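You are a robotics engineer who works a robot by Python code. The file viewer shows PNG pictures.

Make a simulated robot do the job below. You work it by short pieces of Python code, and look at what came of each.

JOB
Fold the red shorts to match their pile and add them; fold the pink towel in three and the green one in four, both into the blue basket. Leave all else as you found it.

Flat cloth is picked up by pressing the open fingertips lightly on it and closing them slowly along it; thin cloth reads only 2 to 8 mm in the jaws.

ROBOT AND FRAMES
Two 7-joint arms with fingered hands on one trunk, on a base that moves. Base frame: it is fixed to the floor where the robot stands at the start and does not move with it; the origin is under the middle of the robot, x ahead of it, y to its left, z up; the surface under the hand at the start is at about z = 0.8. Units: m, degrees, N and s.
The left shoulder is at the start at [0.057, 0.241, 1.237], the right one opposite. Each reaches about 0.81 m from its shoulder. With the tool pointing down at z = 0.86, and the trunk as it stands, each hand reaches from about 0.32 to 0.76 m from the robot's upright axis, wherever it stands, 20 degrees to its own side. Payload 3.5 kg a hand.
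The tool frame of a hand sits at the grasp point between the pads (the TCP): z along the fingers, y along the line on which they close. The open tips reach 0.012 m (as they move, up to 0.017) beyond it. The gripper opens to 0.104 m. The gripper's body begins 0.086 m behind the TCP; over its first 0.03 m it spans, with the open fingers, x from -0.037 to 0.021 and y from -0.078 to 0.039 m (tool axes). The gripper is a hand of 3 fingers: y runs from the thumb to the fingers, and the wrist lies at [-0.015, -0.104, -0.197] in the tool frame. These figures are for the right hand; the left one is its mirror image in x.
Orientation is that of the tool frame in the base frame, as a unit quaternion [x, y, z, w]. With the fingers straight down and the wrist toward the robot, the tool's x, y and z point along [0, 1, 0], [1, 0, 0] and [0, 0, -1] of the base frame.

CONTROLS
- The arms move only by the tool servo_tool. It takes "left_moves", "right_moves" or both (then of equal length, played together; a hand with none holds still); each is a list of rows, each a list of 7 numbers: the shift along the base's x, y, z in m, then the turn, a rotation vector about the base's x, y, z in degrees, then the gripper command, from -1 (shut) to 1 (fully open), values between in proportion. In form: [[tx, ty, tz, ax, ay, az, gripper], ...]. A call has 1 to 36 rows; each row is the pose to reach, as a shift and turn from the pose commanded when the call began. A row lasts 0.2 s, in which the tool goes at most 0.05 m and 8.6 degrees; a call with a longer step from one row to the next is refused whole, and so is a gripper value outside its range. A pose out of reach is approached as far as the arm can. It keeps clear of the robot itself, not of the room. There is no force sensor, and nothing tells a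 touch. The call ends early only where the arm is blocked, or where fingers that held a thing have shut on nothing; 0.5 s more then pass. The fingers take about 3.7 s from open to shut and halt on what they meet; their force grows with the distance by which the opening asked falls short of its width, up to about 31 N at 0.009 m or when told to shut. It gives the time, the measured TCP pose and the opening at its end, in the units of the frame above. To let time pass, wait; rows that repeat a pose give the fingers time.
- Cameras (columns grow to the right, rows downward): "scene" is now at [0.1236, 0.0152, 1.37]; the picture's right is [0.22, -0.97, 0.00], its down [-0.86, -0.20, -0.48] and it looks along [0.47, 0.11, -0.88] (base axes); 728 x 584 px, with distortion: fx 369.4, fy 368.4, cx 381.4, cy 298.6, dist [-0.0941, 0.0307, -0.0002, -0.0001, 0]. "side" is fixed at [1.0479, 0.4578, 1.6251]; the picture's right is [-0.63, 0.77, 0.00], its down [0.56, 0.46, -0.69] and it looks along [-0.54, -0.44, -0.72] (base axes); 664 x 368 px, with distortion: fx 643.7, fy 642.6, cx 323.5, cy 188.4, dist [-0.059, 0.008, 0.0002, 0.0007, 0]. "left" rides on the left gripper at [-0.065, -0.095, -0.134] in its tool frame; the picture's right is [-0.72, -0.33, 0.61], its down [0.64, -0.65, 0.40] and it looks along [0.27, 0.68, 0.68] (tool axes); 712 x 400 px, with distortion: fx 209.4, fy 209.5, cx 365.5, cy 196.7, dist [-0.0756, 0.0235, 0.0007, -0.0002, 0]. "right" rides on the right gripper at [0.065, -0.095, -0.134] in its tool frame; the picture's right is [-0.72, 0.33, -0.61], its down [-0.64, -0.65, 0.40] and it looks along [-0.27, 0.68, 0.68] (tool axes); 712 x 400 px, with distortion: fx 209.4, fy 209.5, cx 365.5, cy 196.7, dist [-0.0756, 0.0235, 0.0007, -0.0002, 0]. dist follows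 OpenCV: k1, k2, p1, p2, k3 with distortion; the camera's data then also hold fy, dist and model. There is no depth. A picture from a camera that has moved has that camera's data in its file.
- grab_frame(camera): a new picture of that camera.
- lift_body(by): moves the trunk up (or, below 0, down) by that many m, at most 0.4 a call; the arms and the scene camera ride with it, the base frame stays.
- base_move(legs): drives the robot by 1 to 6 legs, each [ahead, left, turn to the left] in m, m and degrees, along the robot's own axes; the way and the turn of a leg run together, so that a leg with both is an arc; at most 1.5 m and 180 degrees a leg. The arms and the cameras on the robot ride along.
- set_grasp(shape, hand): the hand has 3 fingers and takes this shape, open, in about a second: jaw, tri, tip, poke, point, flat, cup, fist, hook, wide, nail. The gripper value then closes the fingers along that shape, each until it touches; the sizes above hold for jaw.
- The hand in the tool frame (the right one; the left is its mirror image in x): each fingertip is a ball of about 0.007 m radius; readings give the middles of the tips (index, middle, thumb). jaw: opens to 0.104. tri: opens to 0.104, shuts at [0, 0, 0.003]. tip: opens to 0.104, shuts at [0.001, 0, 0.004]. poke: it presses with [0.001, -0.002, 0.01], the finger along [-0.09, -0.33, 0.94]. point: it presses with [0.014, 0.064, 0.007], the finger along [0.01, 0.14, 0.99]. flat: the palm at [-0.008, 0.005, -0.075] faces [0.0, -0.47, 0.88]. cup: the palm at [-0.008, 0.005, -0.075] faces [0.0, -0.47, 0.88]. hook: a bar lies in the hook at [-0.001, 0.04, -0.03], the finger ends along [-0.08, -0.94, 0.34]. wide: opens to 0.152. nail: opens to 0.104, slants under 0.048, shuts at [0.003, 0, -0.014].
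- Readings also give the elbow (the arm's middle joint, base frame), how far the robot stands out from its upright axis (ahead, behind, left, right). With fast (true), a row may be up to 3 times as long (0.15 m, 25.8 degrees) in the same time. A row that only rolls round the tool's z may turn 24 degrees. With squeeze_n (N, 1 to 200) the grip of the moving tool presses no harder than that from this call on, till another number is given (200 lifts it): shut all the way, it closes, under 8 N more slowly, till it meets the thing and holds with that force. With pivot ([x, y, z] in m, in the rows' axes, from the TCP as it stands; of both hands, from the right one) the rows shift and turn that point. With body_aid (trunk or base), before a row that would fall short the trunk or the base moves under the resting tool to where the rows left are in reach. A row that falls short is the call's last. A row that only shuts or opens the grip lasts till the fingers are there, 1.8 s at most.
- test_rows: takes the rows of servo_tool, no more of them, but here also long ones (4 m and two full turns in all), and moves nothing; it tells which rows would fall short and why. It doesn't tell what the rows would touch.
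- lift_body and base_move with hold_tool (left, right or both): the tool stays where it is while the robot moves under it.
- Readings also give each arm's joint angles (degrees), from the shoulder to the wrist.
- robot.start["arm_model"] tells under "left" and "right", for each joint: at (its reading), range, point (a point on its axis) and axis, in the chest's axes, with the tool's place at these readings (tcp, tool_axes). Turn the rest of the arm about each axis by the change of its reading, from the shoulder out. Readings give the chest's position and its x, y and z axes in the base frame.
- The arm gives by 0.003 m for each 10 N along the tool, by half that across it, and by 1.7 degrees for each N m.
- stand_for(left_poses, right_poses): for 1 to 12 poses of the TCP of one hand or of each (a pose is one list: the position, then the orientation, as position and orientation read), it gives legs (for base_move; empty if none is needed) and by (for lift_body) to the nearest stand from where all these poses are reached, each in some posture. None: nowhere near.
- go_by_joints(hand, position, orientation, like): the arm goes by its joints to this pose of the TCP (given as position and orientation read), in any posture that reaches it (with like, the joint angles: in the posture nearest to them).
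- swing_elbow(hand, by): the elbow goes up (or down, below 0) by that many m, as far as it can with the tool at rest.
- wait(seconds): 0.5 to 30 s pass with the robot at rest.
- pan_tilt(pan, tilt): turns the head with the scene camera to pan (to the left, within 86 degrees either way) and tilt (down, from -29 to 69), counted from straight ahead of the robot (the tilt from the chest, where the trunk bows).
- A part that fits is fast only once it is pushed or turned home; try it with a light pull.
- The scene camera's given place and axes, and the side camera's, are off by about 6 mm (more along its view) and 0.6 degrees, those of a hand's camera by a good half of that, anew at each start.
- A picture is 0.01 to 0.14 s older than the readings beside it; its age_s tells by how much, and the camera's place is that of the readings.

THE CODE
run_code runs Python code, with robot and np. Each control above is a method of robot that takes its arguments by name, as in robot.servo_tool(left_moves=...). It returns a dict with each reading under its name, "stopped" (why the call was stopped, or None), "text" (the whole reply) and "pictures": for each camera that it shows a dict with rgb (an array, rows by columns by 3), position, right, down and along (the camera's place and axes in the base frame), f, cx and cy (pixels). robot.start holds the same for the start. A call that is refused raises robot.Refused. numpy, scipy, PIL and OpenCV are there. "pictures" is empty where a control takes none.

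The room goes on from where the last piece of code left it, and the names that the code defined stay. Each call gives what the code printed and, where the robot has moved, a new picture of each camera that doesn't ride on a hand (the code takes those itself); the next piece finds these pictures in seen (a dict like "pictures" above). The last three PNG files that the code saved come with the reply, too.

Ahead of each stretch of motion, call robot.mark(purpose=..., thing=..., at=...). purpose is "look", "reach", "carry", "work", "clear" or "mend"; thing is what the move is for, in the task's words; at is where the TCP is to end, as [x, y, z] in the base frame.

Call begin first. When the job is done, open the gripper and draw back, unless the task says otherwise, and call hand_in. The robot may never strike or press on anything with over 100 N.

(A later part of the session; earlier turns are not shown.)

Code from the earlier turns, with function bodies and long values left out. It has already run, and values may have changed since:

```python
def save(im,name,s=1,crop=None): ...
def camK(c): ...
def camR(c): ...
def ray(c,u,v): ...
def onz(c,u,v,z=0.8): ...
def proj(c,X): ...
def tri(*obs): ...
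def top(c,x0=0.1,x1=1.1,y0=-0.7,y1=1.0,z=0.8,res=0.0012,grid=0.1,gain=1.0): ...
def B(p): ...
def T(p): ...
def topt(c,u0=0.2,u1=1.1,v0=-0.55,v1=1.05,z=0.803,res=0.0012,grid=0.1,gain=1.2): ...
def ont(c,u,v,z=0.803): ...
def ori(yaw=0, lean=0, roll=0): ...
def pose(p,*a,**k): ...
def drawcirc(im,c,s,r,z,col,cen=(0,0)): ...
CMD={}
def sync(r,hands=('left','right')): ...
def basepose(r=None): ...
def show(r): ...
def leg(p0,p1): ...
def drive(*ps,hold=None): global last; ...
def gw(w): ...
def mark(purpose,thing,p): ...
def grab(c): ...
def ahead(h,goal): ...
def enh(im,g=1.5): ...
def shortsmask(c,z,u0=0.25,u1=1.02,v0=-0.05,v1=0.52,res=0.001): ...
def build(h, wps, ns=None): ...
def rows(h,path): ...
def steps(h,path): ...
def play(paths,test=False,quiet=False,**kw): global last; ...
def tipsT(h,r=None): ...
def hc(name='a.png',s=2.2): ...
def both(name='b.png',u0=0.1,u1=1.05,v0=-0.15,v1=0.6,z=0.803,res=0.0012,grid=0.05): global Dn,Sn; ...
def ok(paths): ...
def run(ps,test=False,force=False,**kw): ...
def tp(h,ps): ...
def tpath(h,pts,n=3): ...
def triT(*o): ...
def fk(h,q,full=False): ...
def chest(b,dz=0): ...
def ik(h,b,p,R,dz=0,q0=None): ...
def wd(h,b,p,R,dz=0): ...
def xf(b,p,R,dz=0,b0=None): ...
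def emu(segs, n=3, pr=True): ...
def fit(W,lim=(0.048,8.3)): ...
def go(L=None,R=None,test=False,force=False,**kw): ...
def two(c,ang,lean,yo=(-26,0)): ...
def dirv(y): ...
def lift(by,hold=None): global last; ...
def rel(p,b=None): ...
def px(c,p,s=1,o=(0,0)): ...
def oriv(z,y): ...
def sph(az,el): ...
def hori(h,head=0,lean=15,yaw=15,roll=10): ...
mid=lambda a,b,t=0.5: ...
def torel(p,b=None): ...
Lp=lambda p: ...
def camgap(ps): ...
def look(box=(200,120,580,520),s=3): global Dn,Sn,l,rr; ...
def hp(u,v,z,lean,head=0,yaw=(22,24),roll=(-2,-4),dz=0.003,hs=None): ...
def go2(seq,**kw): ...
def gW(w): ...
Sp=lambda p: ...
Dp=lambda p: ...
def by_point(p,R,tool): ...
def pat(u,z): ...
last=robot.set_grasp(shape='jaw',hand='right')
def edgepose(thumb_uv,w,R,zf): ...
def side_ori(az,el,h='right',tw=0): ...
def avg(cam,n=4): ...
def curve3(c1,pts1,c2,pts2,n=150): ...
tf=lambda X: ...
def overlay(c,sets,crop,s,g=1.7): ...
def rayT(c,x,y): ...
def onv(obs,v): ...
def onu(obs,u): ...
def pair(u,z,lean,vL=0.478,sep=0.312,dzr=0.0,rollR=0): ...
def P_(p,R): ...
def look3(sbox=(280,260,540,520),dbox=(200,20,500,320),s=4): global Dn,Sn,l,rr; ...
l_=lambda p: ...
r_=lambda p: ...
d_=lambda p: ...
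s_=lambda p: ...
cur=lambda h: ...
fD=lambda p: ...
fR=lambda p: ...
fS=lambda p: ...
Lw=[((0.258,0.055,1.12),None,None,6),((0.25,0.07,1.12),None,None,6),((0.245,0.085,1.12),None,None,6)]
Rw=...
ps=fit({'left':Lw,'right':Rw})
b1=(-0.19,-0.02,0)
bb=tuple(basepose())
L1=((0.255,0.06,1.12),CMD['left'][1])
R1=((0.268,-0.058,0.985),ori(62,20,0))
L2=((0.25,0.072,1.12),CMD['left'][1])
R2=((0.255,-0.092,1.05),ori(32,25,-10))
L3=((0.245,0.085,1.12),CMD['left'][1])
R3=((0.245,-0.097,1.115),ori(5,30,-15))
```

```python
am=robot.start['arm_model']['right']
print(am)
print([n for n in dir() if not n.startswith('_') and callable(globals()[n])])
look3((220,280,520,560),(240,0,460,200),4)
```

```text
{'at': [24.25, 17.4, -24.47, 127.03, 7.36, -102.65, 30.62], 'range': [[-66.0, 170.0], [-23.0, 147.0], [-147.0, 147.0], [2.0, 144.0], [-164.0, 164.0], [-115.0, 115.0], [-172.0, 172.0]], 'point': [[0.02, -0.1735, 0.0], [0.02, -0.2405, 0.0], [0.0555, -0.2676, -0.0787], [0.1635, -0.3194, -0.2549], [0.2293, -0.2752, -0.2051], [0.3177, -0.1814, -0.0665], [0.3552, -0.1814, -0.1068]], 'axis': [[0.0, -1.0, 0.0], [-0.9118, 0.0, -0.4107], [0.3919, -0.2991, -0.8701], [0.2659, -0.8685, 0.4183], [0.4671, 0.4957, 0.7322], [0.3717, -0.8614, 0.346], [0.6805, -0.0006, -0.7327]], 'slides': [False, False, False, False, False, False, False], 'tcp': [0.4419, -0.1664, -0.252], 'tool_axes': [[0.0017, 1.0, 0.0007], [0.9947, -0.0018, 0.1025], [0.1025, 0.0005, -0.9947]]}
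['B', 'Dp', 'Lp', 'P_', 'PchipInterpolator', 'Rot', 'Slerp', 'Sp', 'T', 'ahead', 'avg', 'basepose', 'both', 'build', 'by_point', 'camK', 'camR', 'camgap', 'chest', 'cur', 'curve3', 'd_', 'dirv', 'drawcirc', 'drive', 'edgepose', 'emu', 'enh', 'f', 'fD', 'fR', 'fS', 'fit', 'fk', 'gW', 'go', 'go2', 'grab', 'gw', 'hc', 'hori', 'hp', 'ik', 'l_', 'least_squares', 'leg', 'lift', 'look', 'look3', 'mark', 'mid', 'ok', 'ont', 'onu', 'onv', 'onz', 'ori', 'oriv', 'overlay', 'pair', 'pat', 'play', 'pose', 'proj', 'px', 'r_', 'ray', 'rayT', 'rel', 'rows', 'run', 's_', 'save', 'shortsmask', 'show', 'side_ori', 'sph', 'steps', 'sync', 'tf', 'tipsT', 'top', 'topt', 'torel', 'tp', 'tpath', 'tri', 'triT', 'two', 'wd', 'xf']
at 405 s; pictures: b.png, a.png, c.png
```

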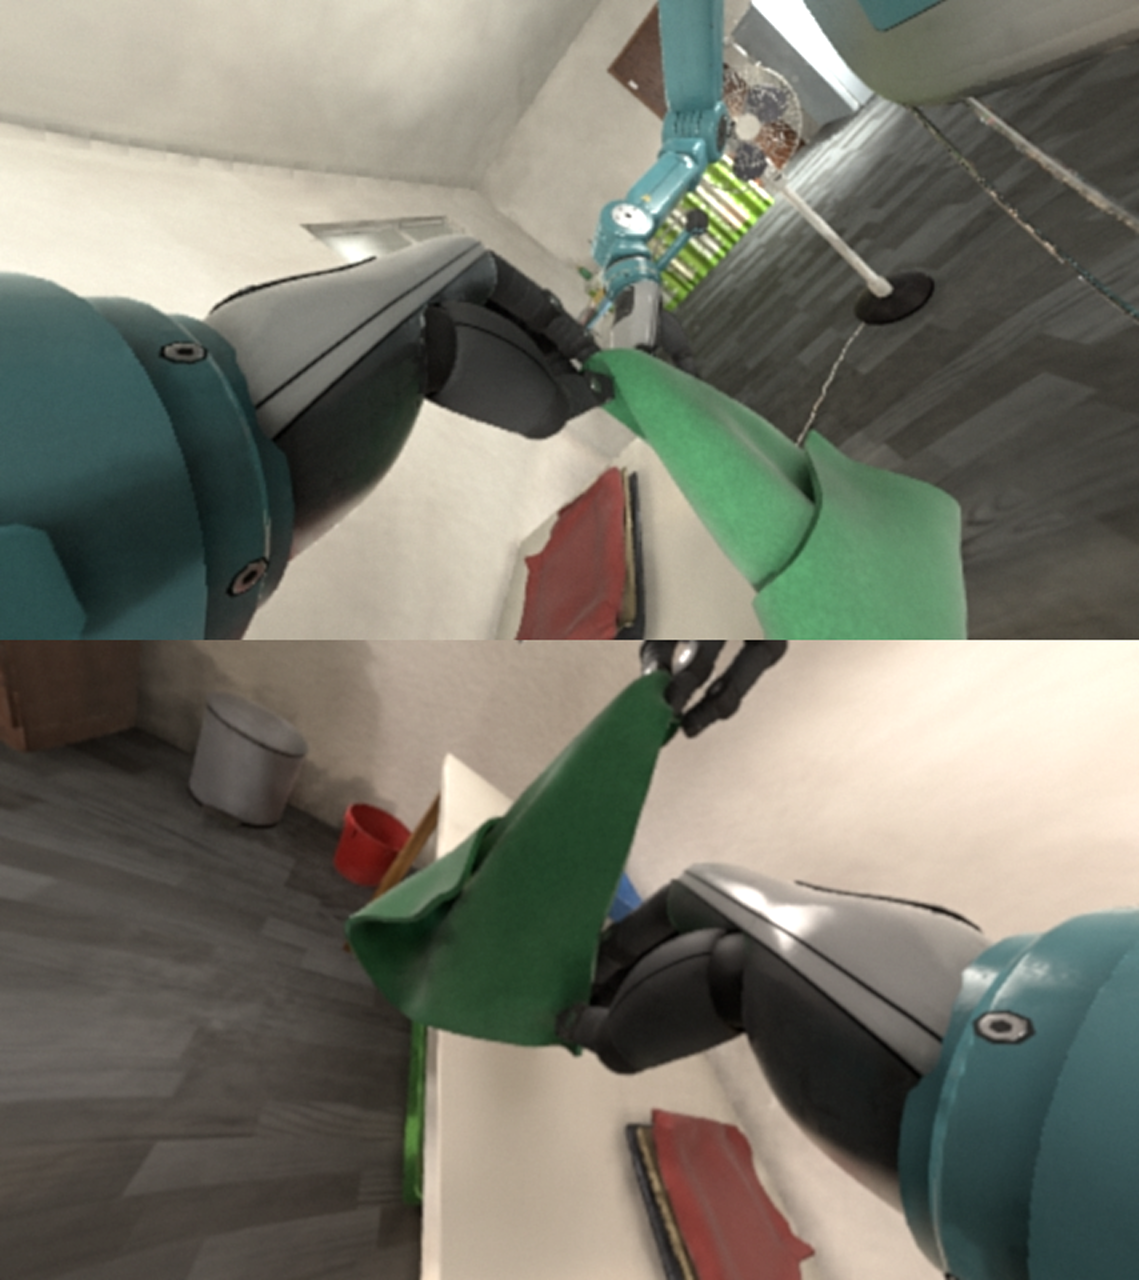

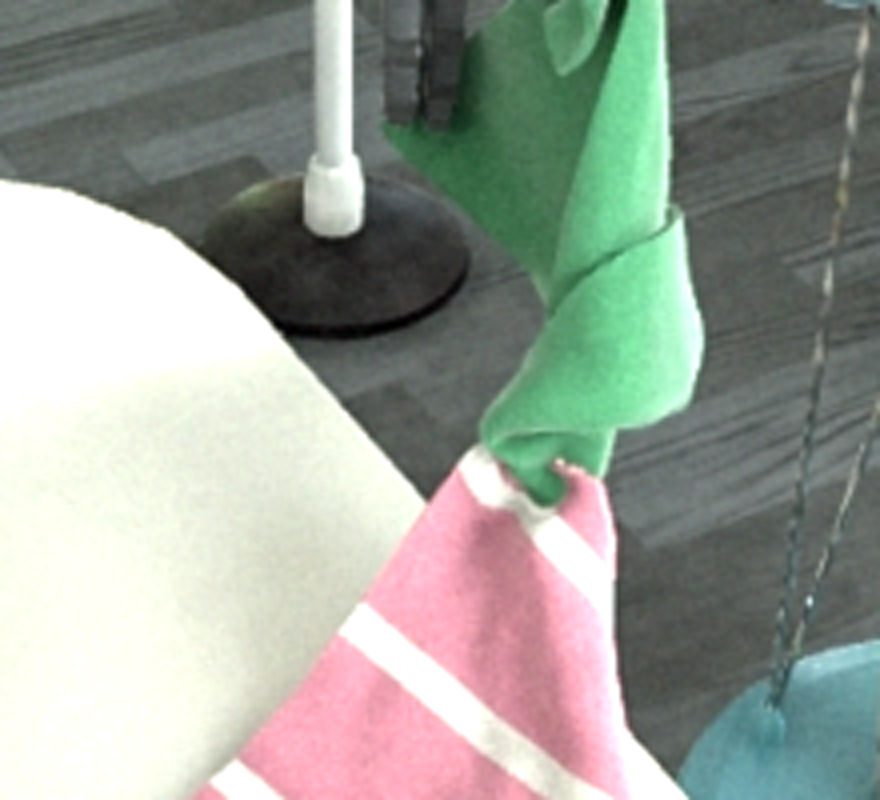

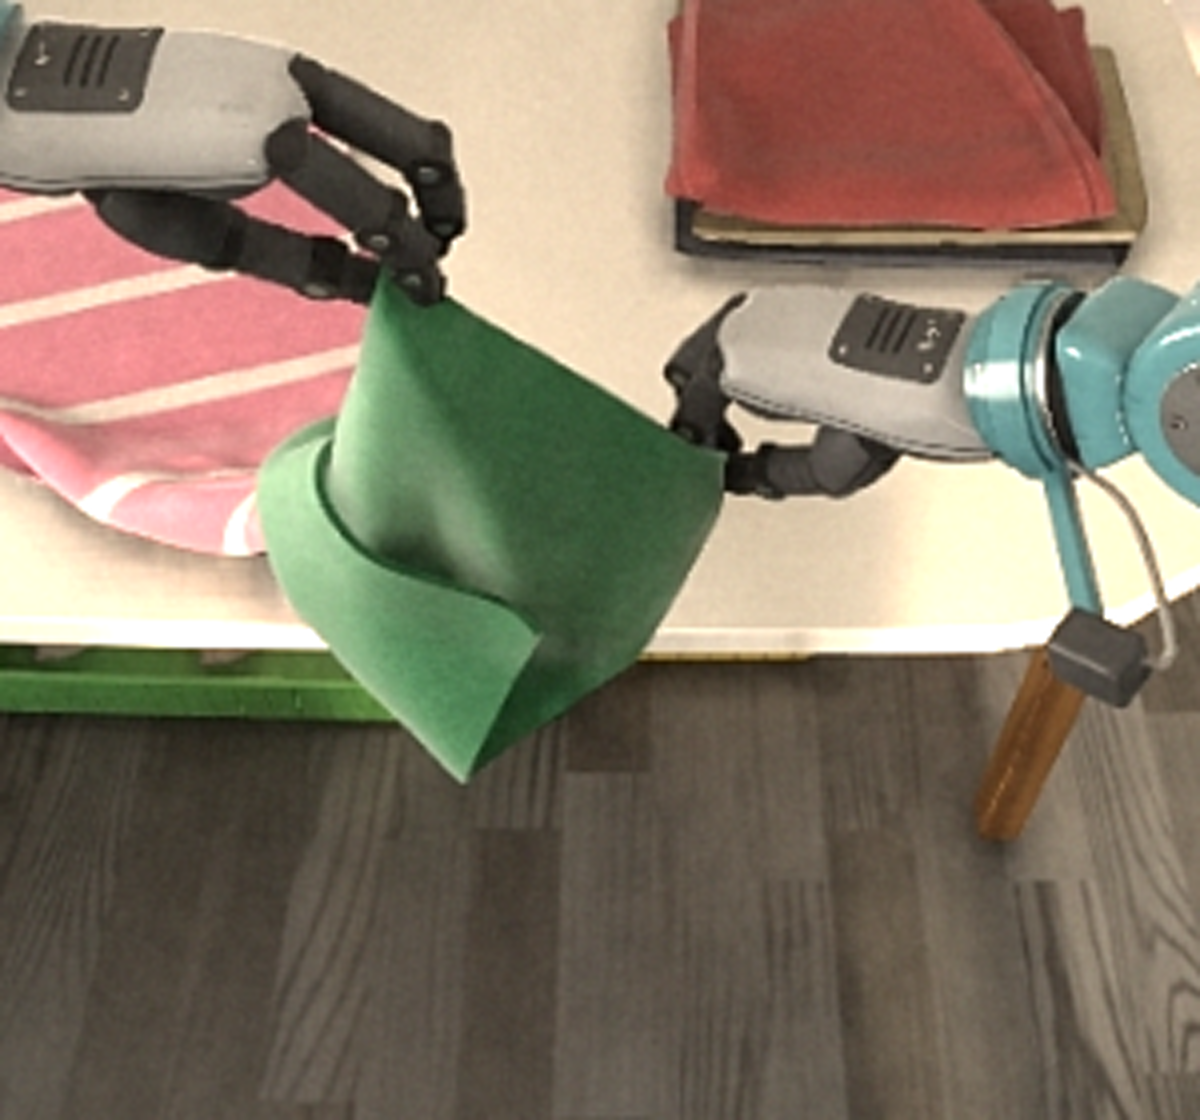

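```python
res=[]
for (y1,l1),(y2,l2) in [((62,45),(35,62)),((65,50),(35,68)),((60,50),(40,75)),((70,45),(30,60)),((55,50),(30,70)),((62,55),(45,75))]:
    Lw=[((0.253,0.066,1.12),None,None,5),((0.25,0.075,1.12),None,None,5),((0.245,0.085,1.12),None,None,7)]
    Rw=[((0.262,-0.078,1.02),ori(y1,l1,0),None,5),((0.255,-0.094,1.065),ori(y2,l2,0),None,5),((0.245,-0.097,1.115),ori(5,35,-10),None,7)]
    ps=fit({'left':Lw,'right':Rw}); g,t=ok(ps); print((y1,l1),(y2,l2),g,len(ps['right']),t[:200])
```

```text
(62, 45) (35, 62) True 17 every row is in reach
(65, 50) (35, 68) True 17 every row is in reach
(60, 50) (40, 75) True 18 every row is in reach
(70, 45) (30, 60) True 18 every row is in reach
(55, 50) (30, 70) True 17 every row is in reach
(62, 55) (45, 75) True 18 every row is in reach
at 405 s; pictures: scene, side
```

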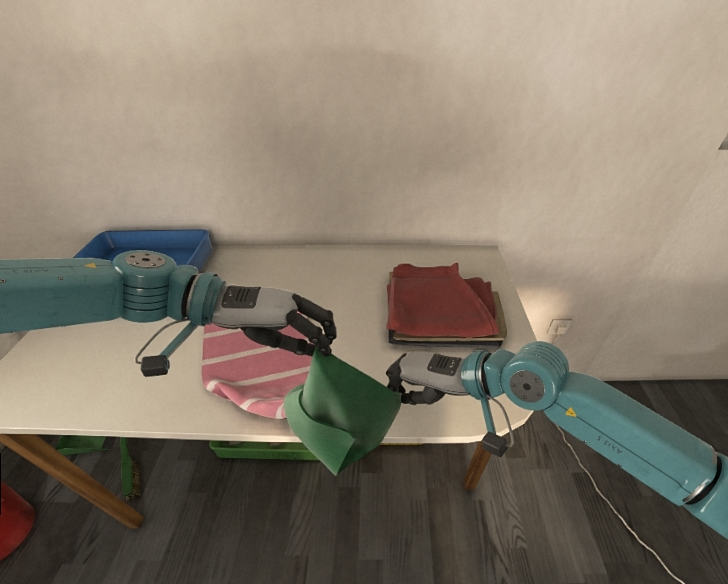

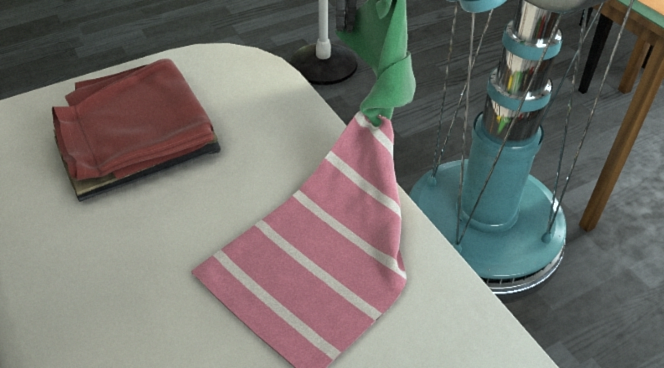

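```python
Lw=[((0.253,0.066,1.12),None,None,5),((0.25,0.075,1.12),None,None,5),((0.245,0.085,1.12),None,None,8)]
Rw=[((0.262,-0.078,1.02),ori(65,50,0),None,5),((0.255,-0.092,1.065),ori(35,68,0),None,5),((0.245,-0.092,1.115),ori(5,35,-10),None,8)]
r=go(L=Lw,R=Rw)
look3((220,280,520,560),(240,0,460,200),4)
```

```text
t 408.9 stopped None base [-0.19  -0.021 -0.1  ] chest [-0.174 -0.022  1.348]
  left [0.2446 0.0844 1.1207] w 0.0038 q [94.3, 52.7, -115.9, 97.8, -2.5, 40.0, 67.0] elb [0.05 0.44 1.34]
  right [ 0.2442 -0.0924  1.115 ] w 0.0008 q [15.7, 10.2, -50.7, 131.1, -39.9, -84.2, 36.9] elb [-0.07 -0.29  1.06]
at 409 s; pictures: scene, side, b.png, a.png, c.png
```

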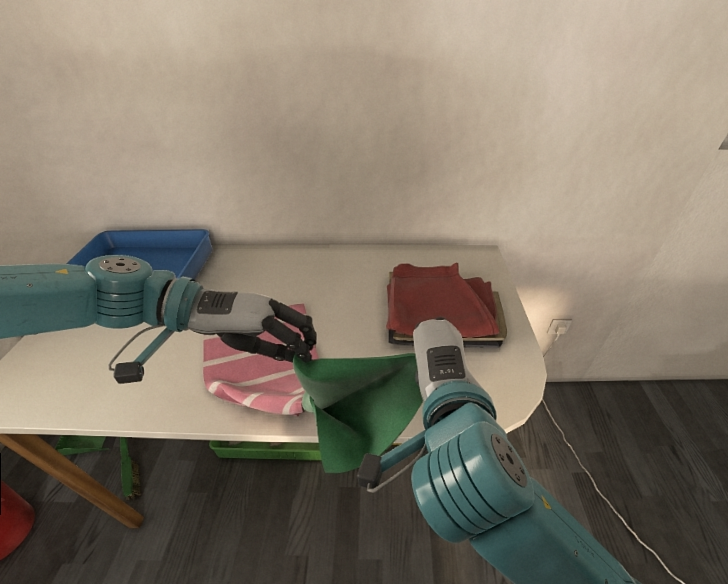

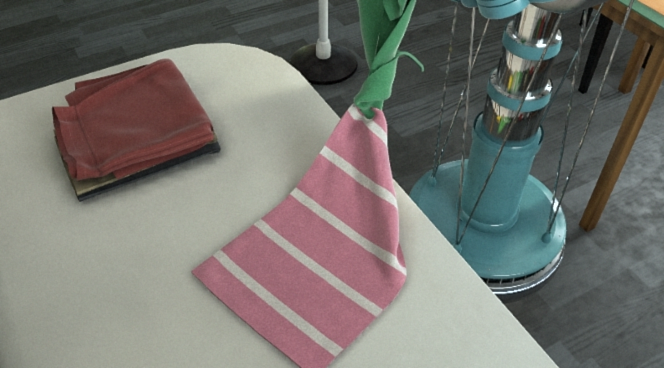

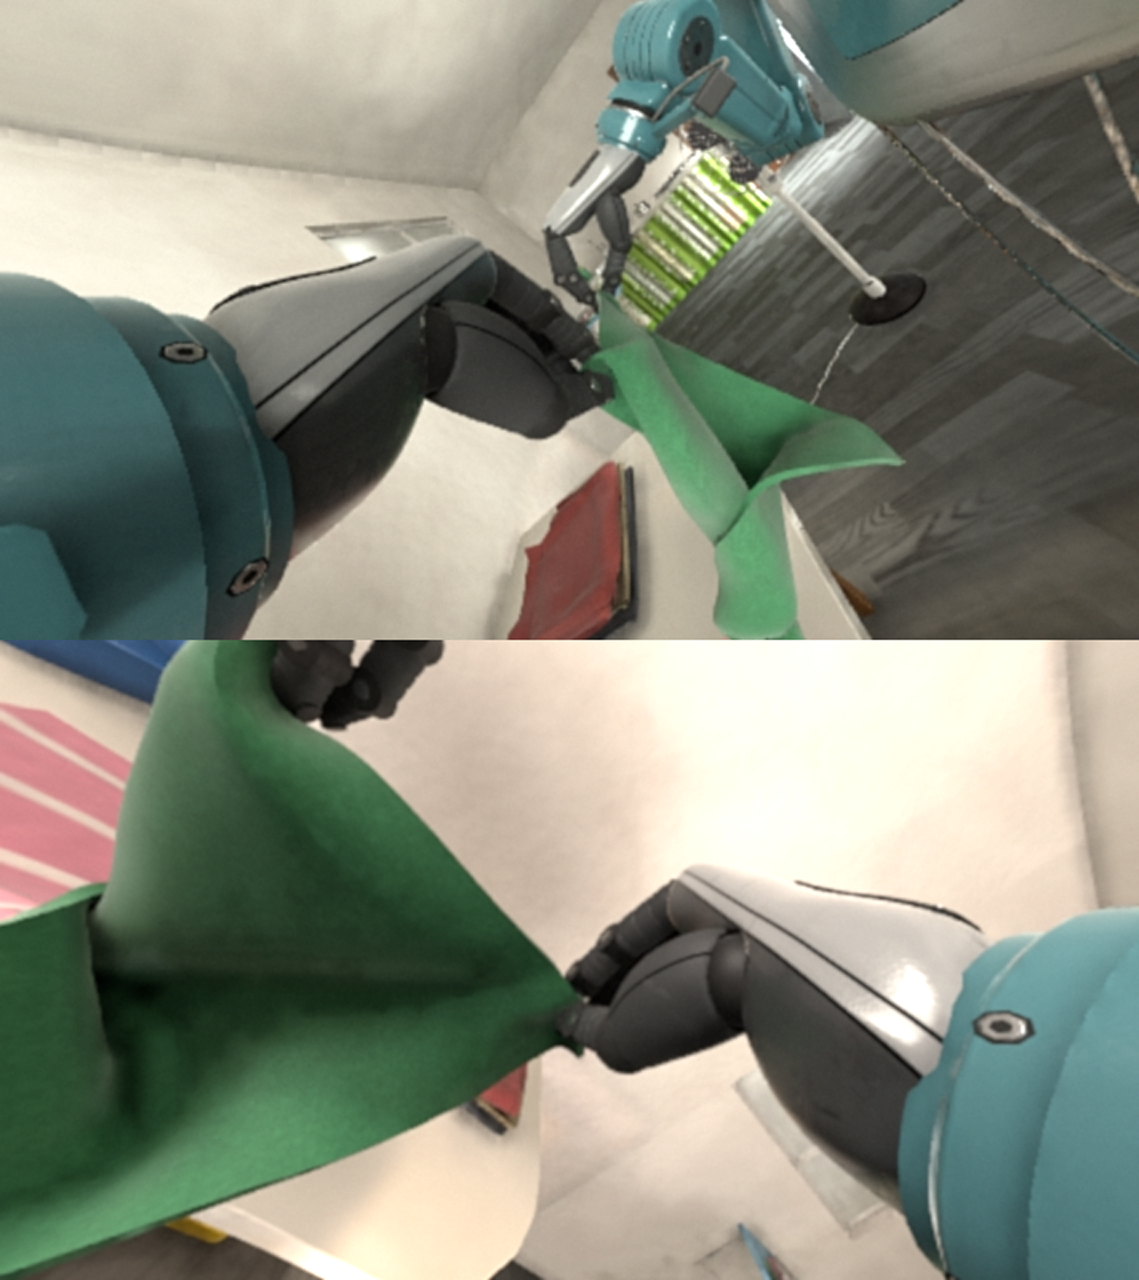

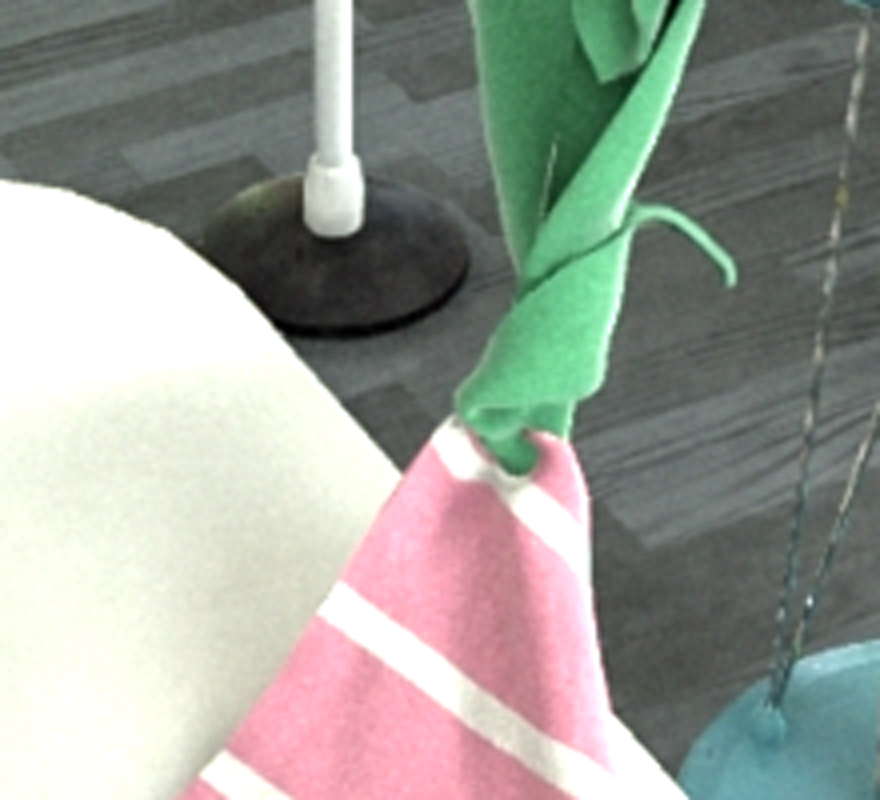

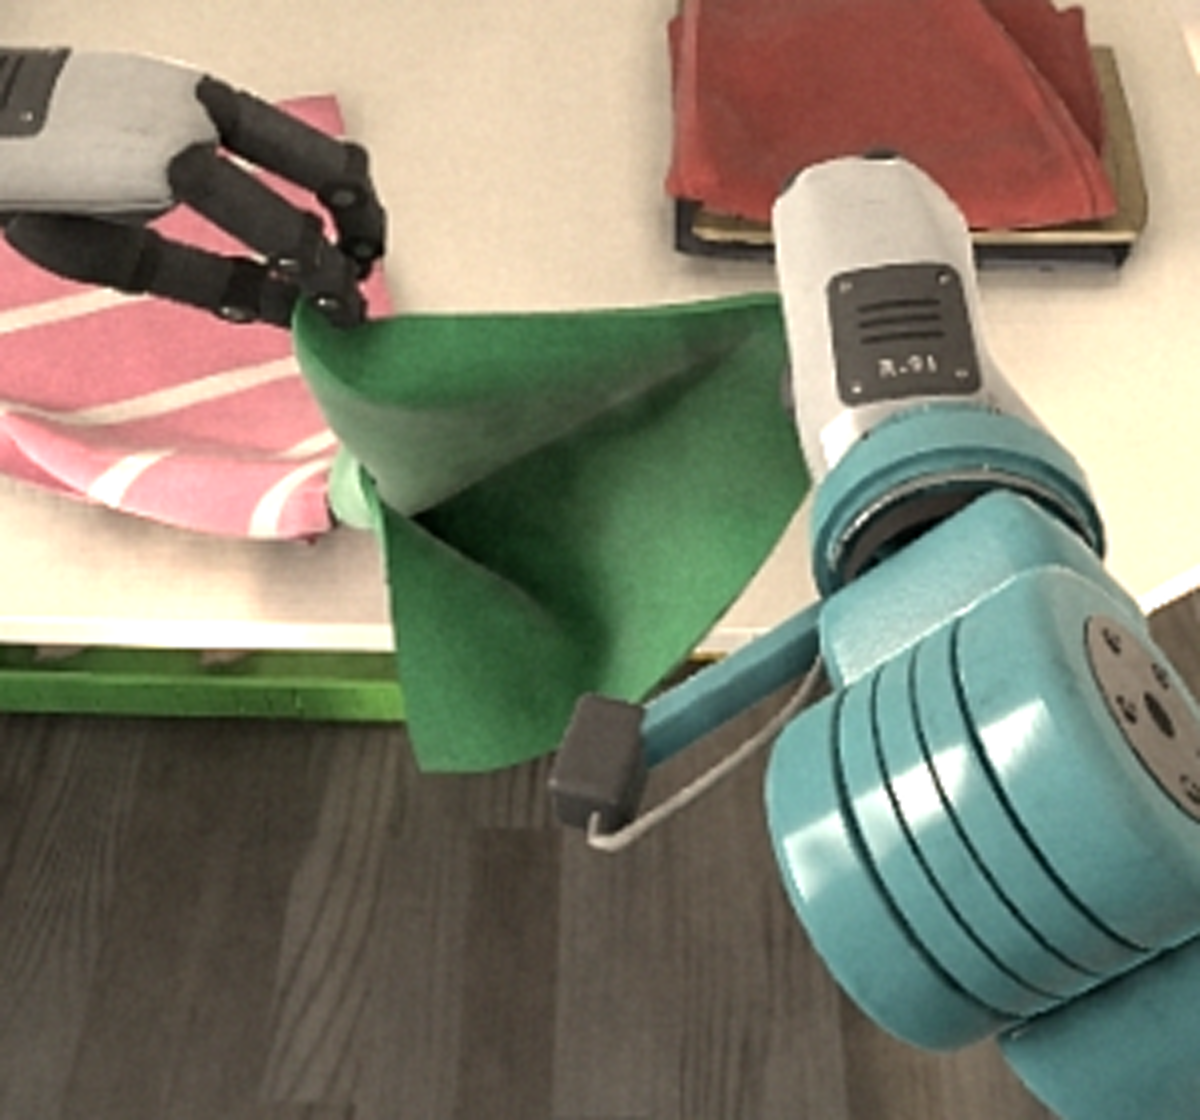

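```python
def avgpic(c,n=6):
    ps=[grab(c) for i in range(n)]; o=dict(ps[0]); o['rgb']=np.mean([p['rgb'].astype(float) for p in ps],0).astype(np.uint8); return o
Da=avgpic('side'); la=avgpic('left'); Sa=avgpic('scene')
save(enh(Da['rgb'],1.3),'a.png',9,(335,0,435,135))
save(enh(la['rgb'],1.1),'b.png',6,(390,220,580,400))
save(enh(Sa['rgb'],1.5),'c.png',9,(260,345,380,480))
```

```text
at 409 s; pictures: a.png, b.png, c.png
```

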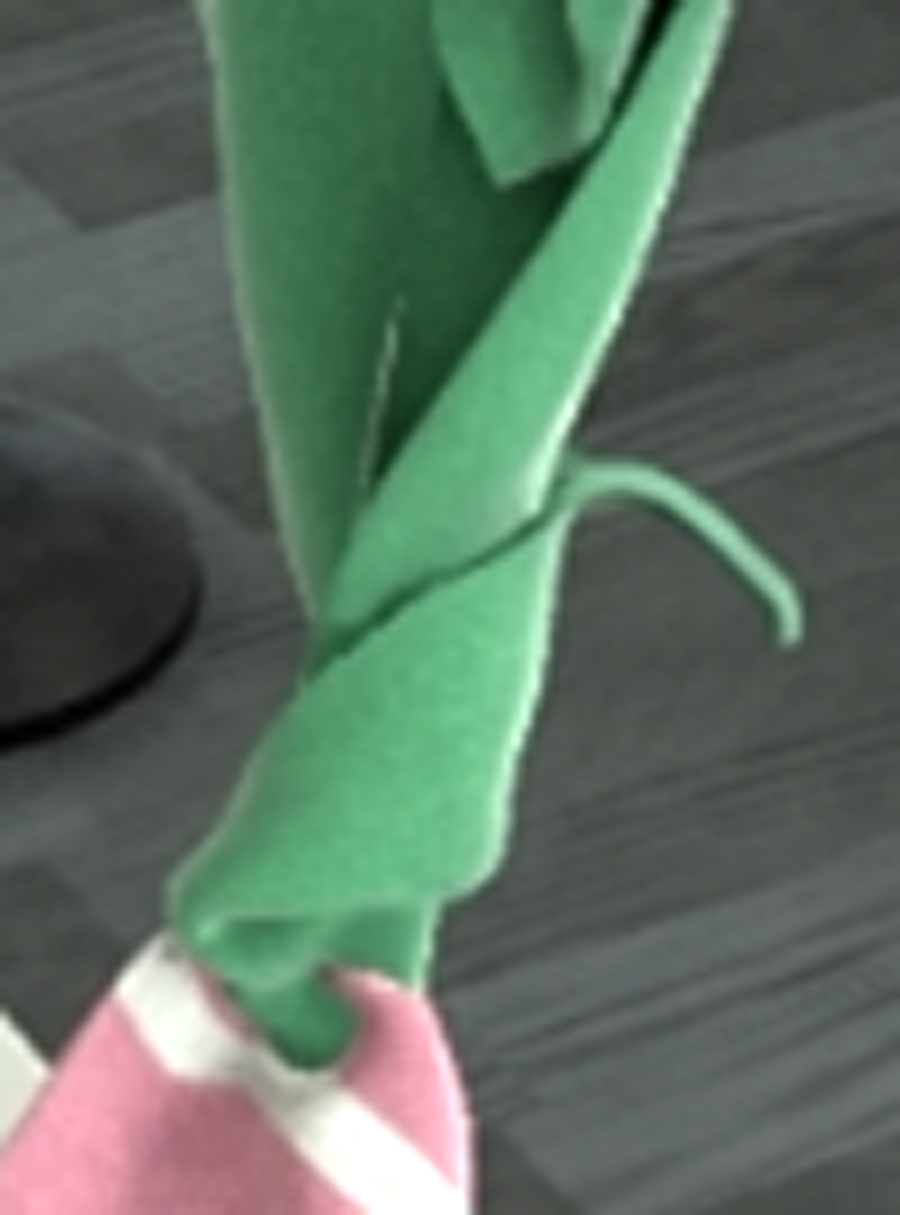

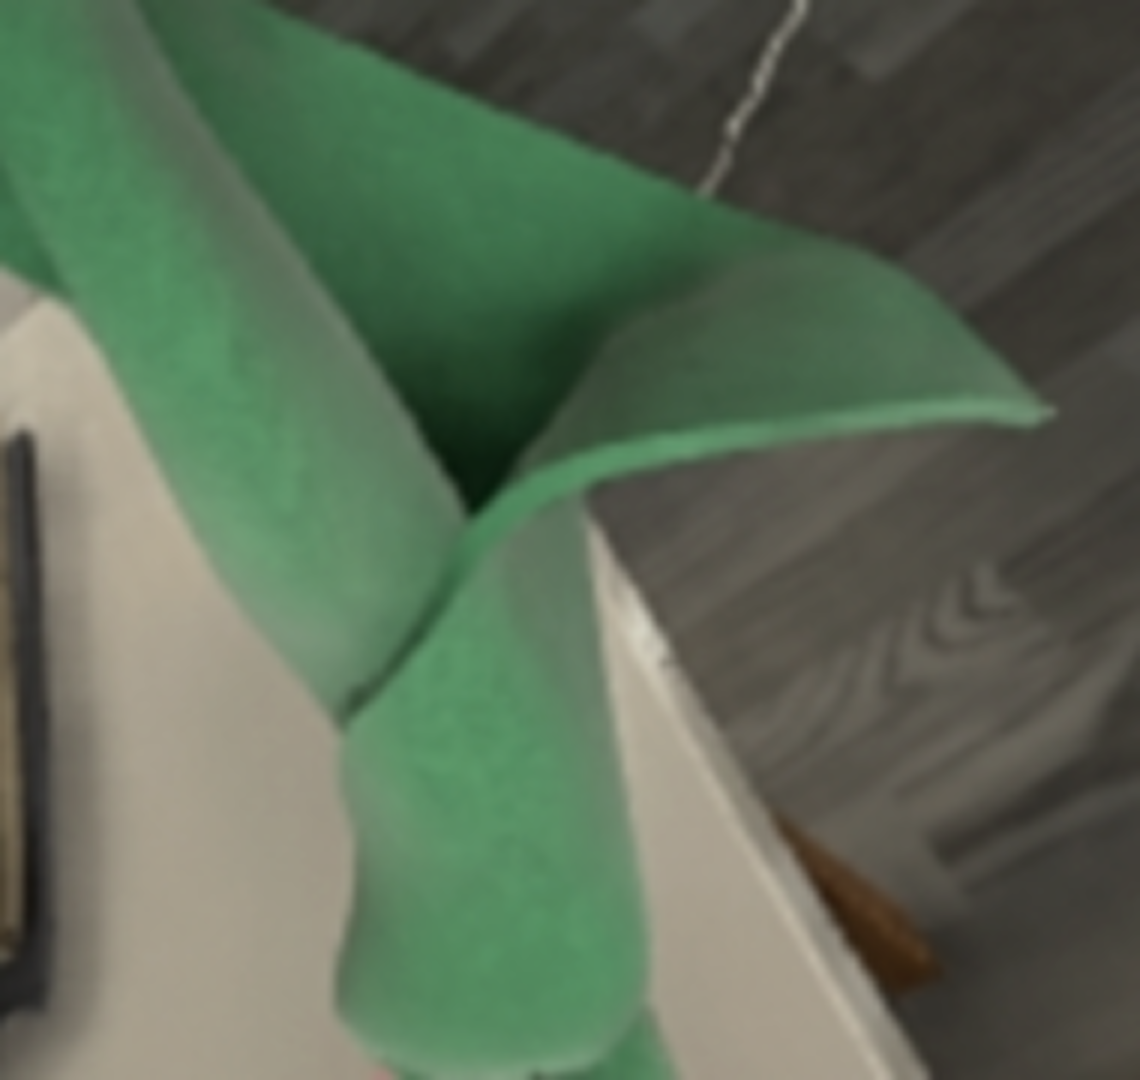

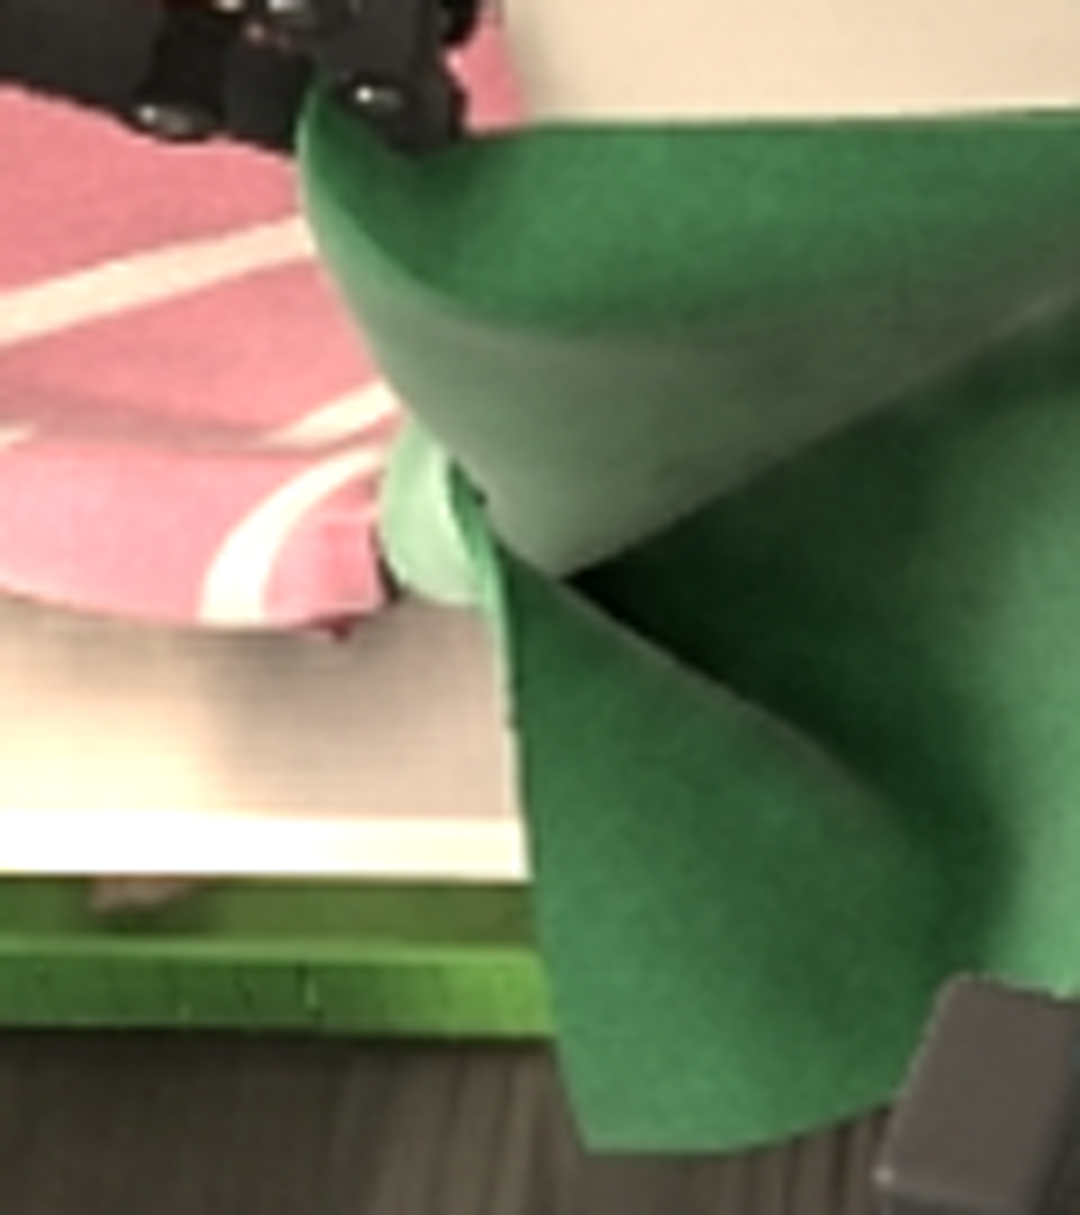

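```python
bb=tuple(basepose())
Lh=((0.29,0.085,1.55),ori(-95,40,8)); Rh=((0.29,-0.092,1.545),ori(15,52,-5))
emu([(bb,0.3,{'left':Lh,'right':Rh})],n=8)
print(last['trunk travel left (down, up)'])
```

```text
True 
[-0.442, 0.312]
at 409 s; pictures: scene, side
```

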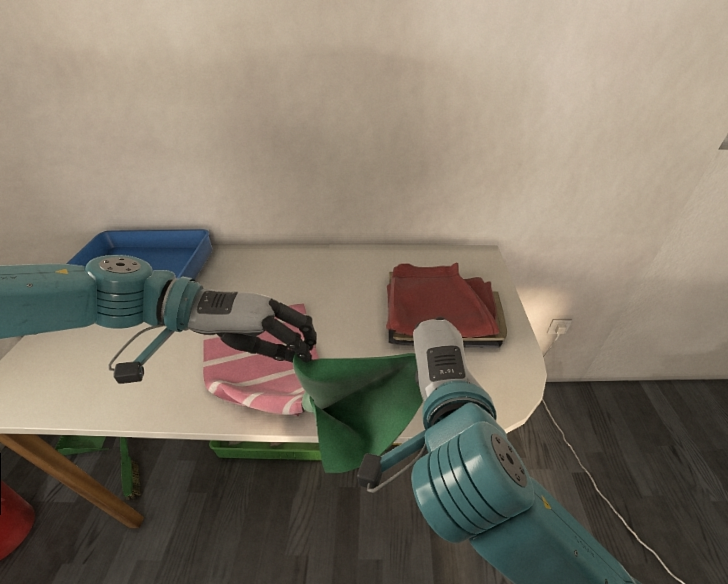

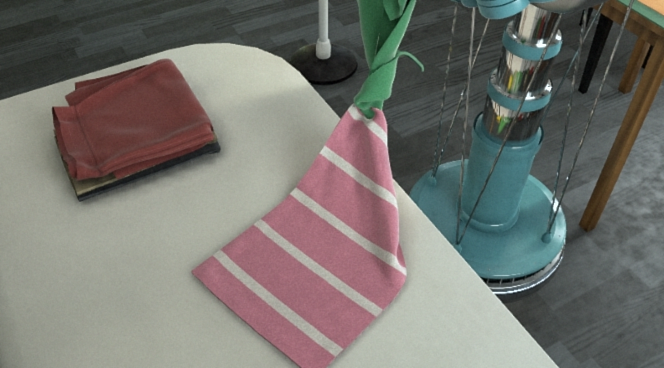

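```python
mark('mend','green towel',(0.40,0.085,1.56))
r=go(L=[((0.40,0.085,1.26),ori(-85,42,8),None,9)],R=[((0.40,-0.092,1.255),ori(15,52,-5),None,9)])
lift(0.30)
last=robot.wait(seconds=1.5)
look3((220,220,520,584),(200,0,460,240),3.3)
```

```text
t 411.6 stopped None base [-0.19  -0.021 -0.1  ] chest [-0.174 -0.021  1.348]
  left [0.3996 0.0845 1.261 ] w 0.0038 q [100.3, 36.5, -108.1, 61.5, 5.0, 54.5, 81.1] elb [0.1  0.38 1.37]
  right [ 0.4    -0.092   1.2553] w 0.0008 q [40.2, 14.3, -36.3, 114.1, -12.2, -58.5, 35.6] elb [ 0.05 -0.32  1.13]
t 416.2 stopped None base [-0.19  -0.021 -0.1  ] chest [-0.189 -0.021  1.648]
  left [0.4001 0.0846 1.559 ] w 0.0038 q [87.5, 33.8, -87.1, 54.0, -15.2, 58.8, 90.7] elb [0.1  0.36 1.64]
  right [ 0.4    -0.0922  1.5538] w 0.0008 q [32.1, 1.8, -24.3, 110.5, -10.7, -53.3, 17.7] elb [ 0.01 -0.26  1.41]
at 420 s; pictures: scene, side, b.png, a.png, c.png
```

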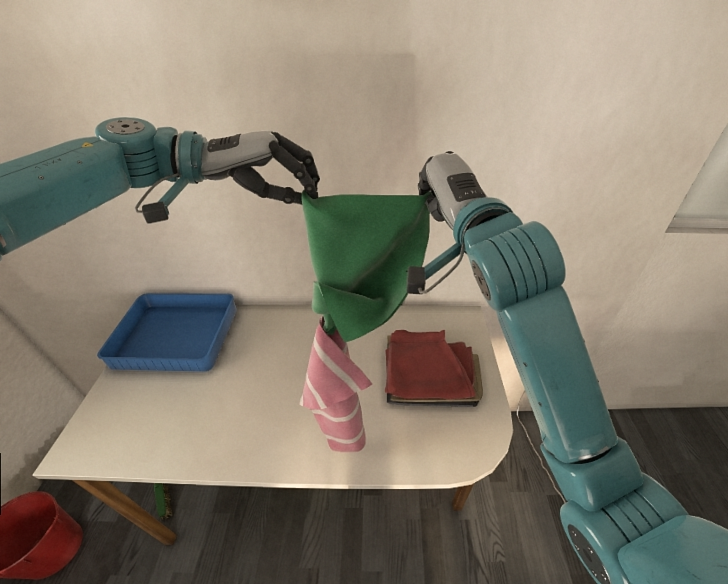

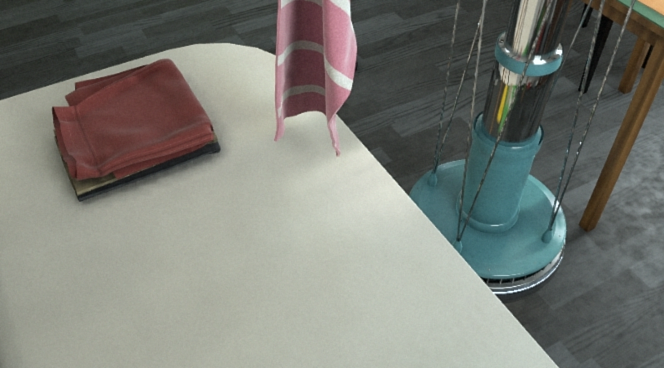

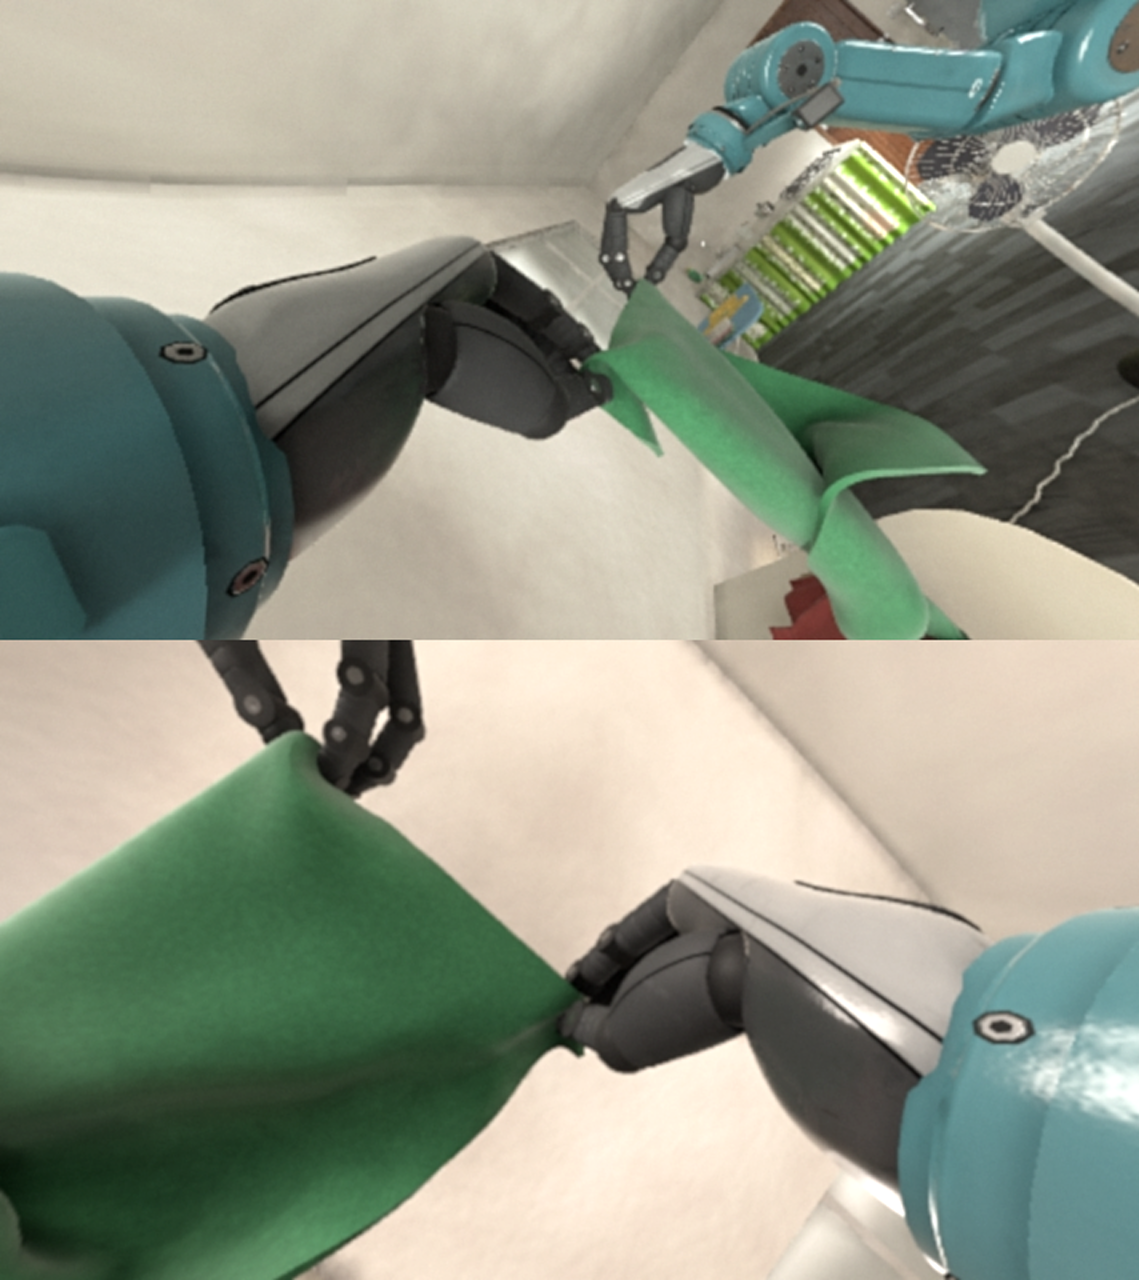

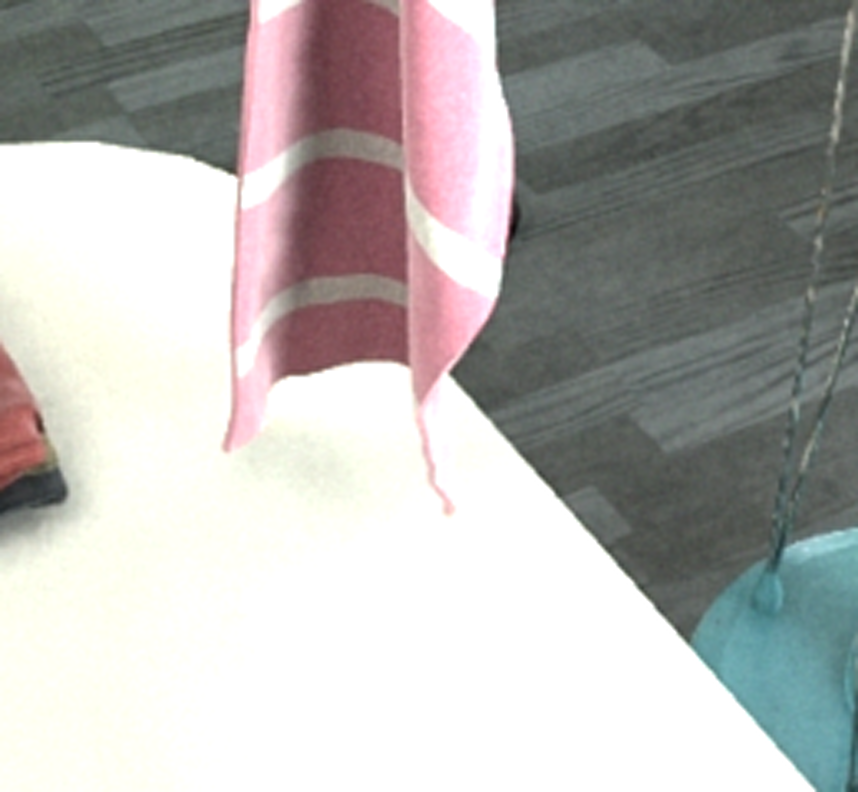

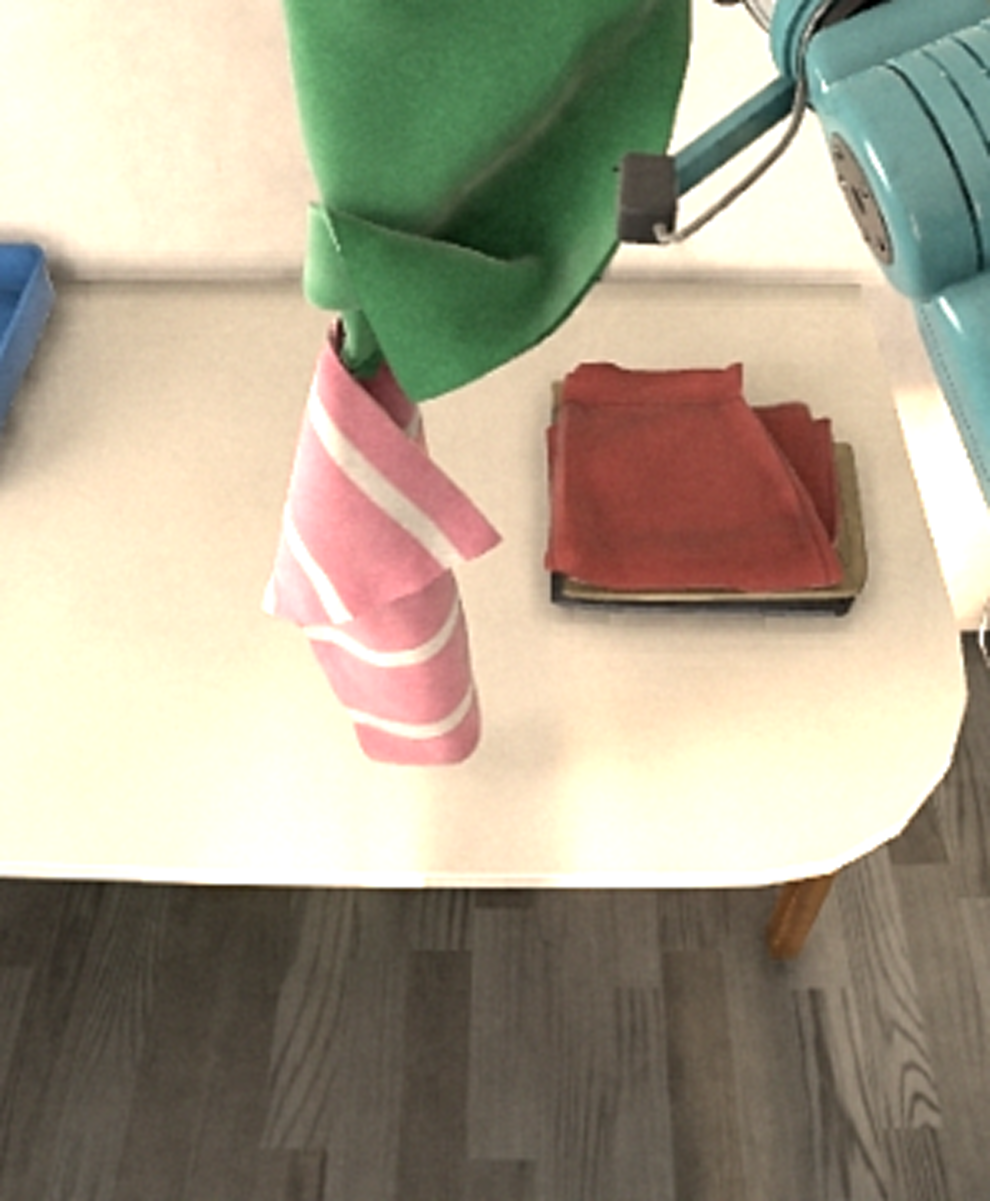

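```python
sync(last)
Lw=[((0.40,0.10,1.53),None,None,8),(None,None,gw(0.045),4),((0.37,0.20,1.53),ori(-75,50,5),gw(0.045),5)]
Rw=[((0.40,0.0,1.665),ori(20,58,0),None,8),(None,None,None,4),(None,None,None,5)]
if go(L=Lw,R=Rw,test=True):
    r=go(L=Lw,R=Rw)
    look3((220,100,520,500),(200,0,460,240),3)
```

```text
{'left': (np.float64(0.0316), np.float64(2.29)), 'right': (np.float64(0.0291), np.float64(1.42))} every row is in reach
t 425.6 stopped None base [-0.19  -0.021 -0.1  ] chest [-0.189 -0.021  1.648]
  left [0.3695 0.2004 1.5308] w 0.0433 q [76.3, 52.4, -80.2, 64.6, -7.8, 59.0, 83.2] elb [0.03 0.44 1.6 ]
  right [ 3.998e-01 -2.000e-04  1.665e+00] w 0.0008 q [60.9, 10.9, -47.7, 103.4, -4.6, -57.6, 47.2] elb [ 0.1  -0.3   1.52]
at 428 s; pictures: scene, side, b.png, a.png, c.png
```

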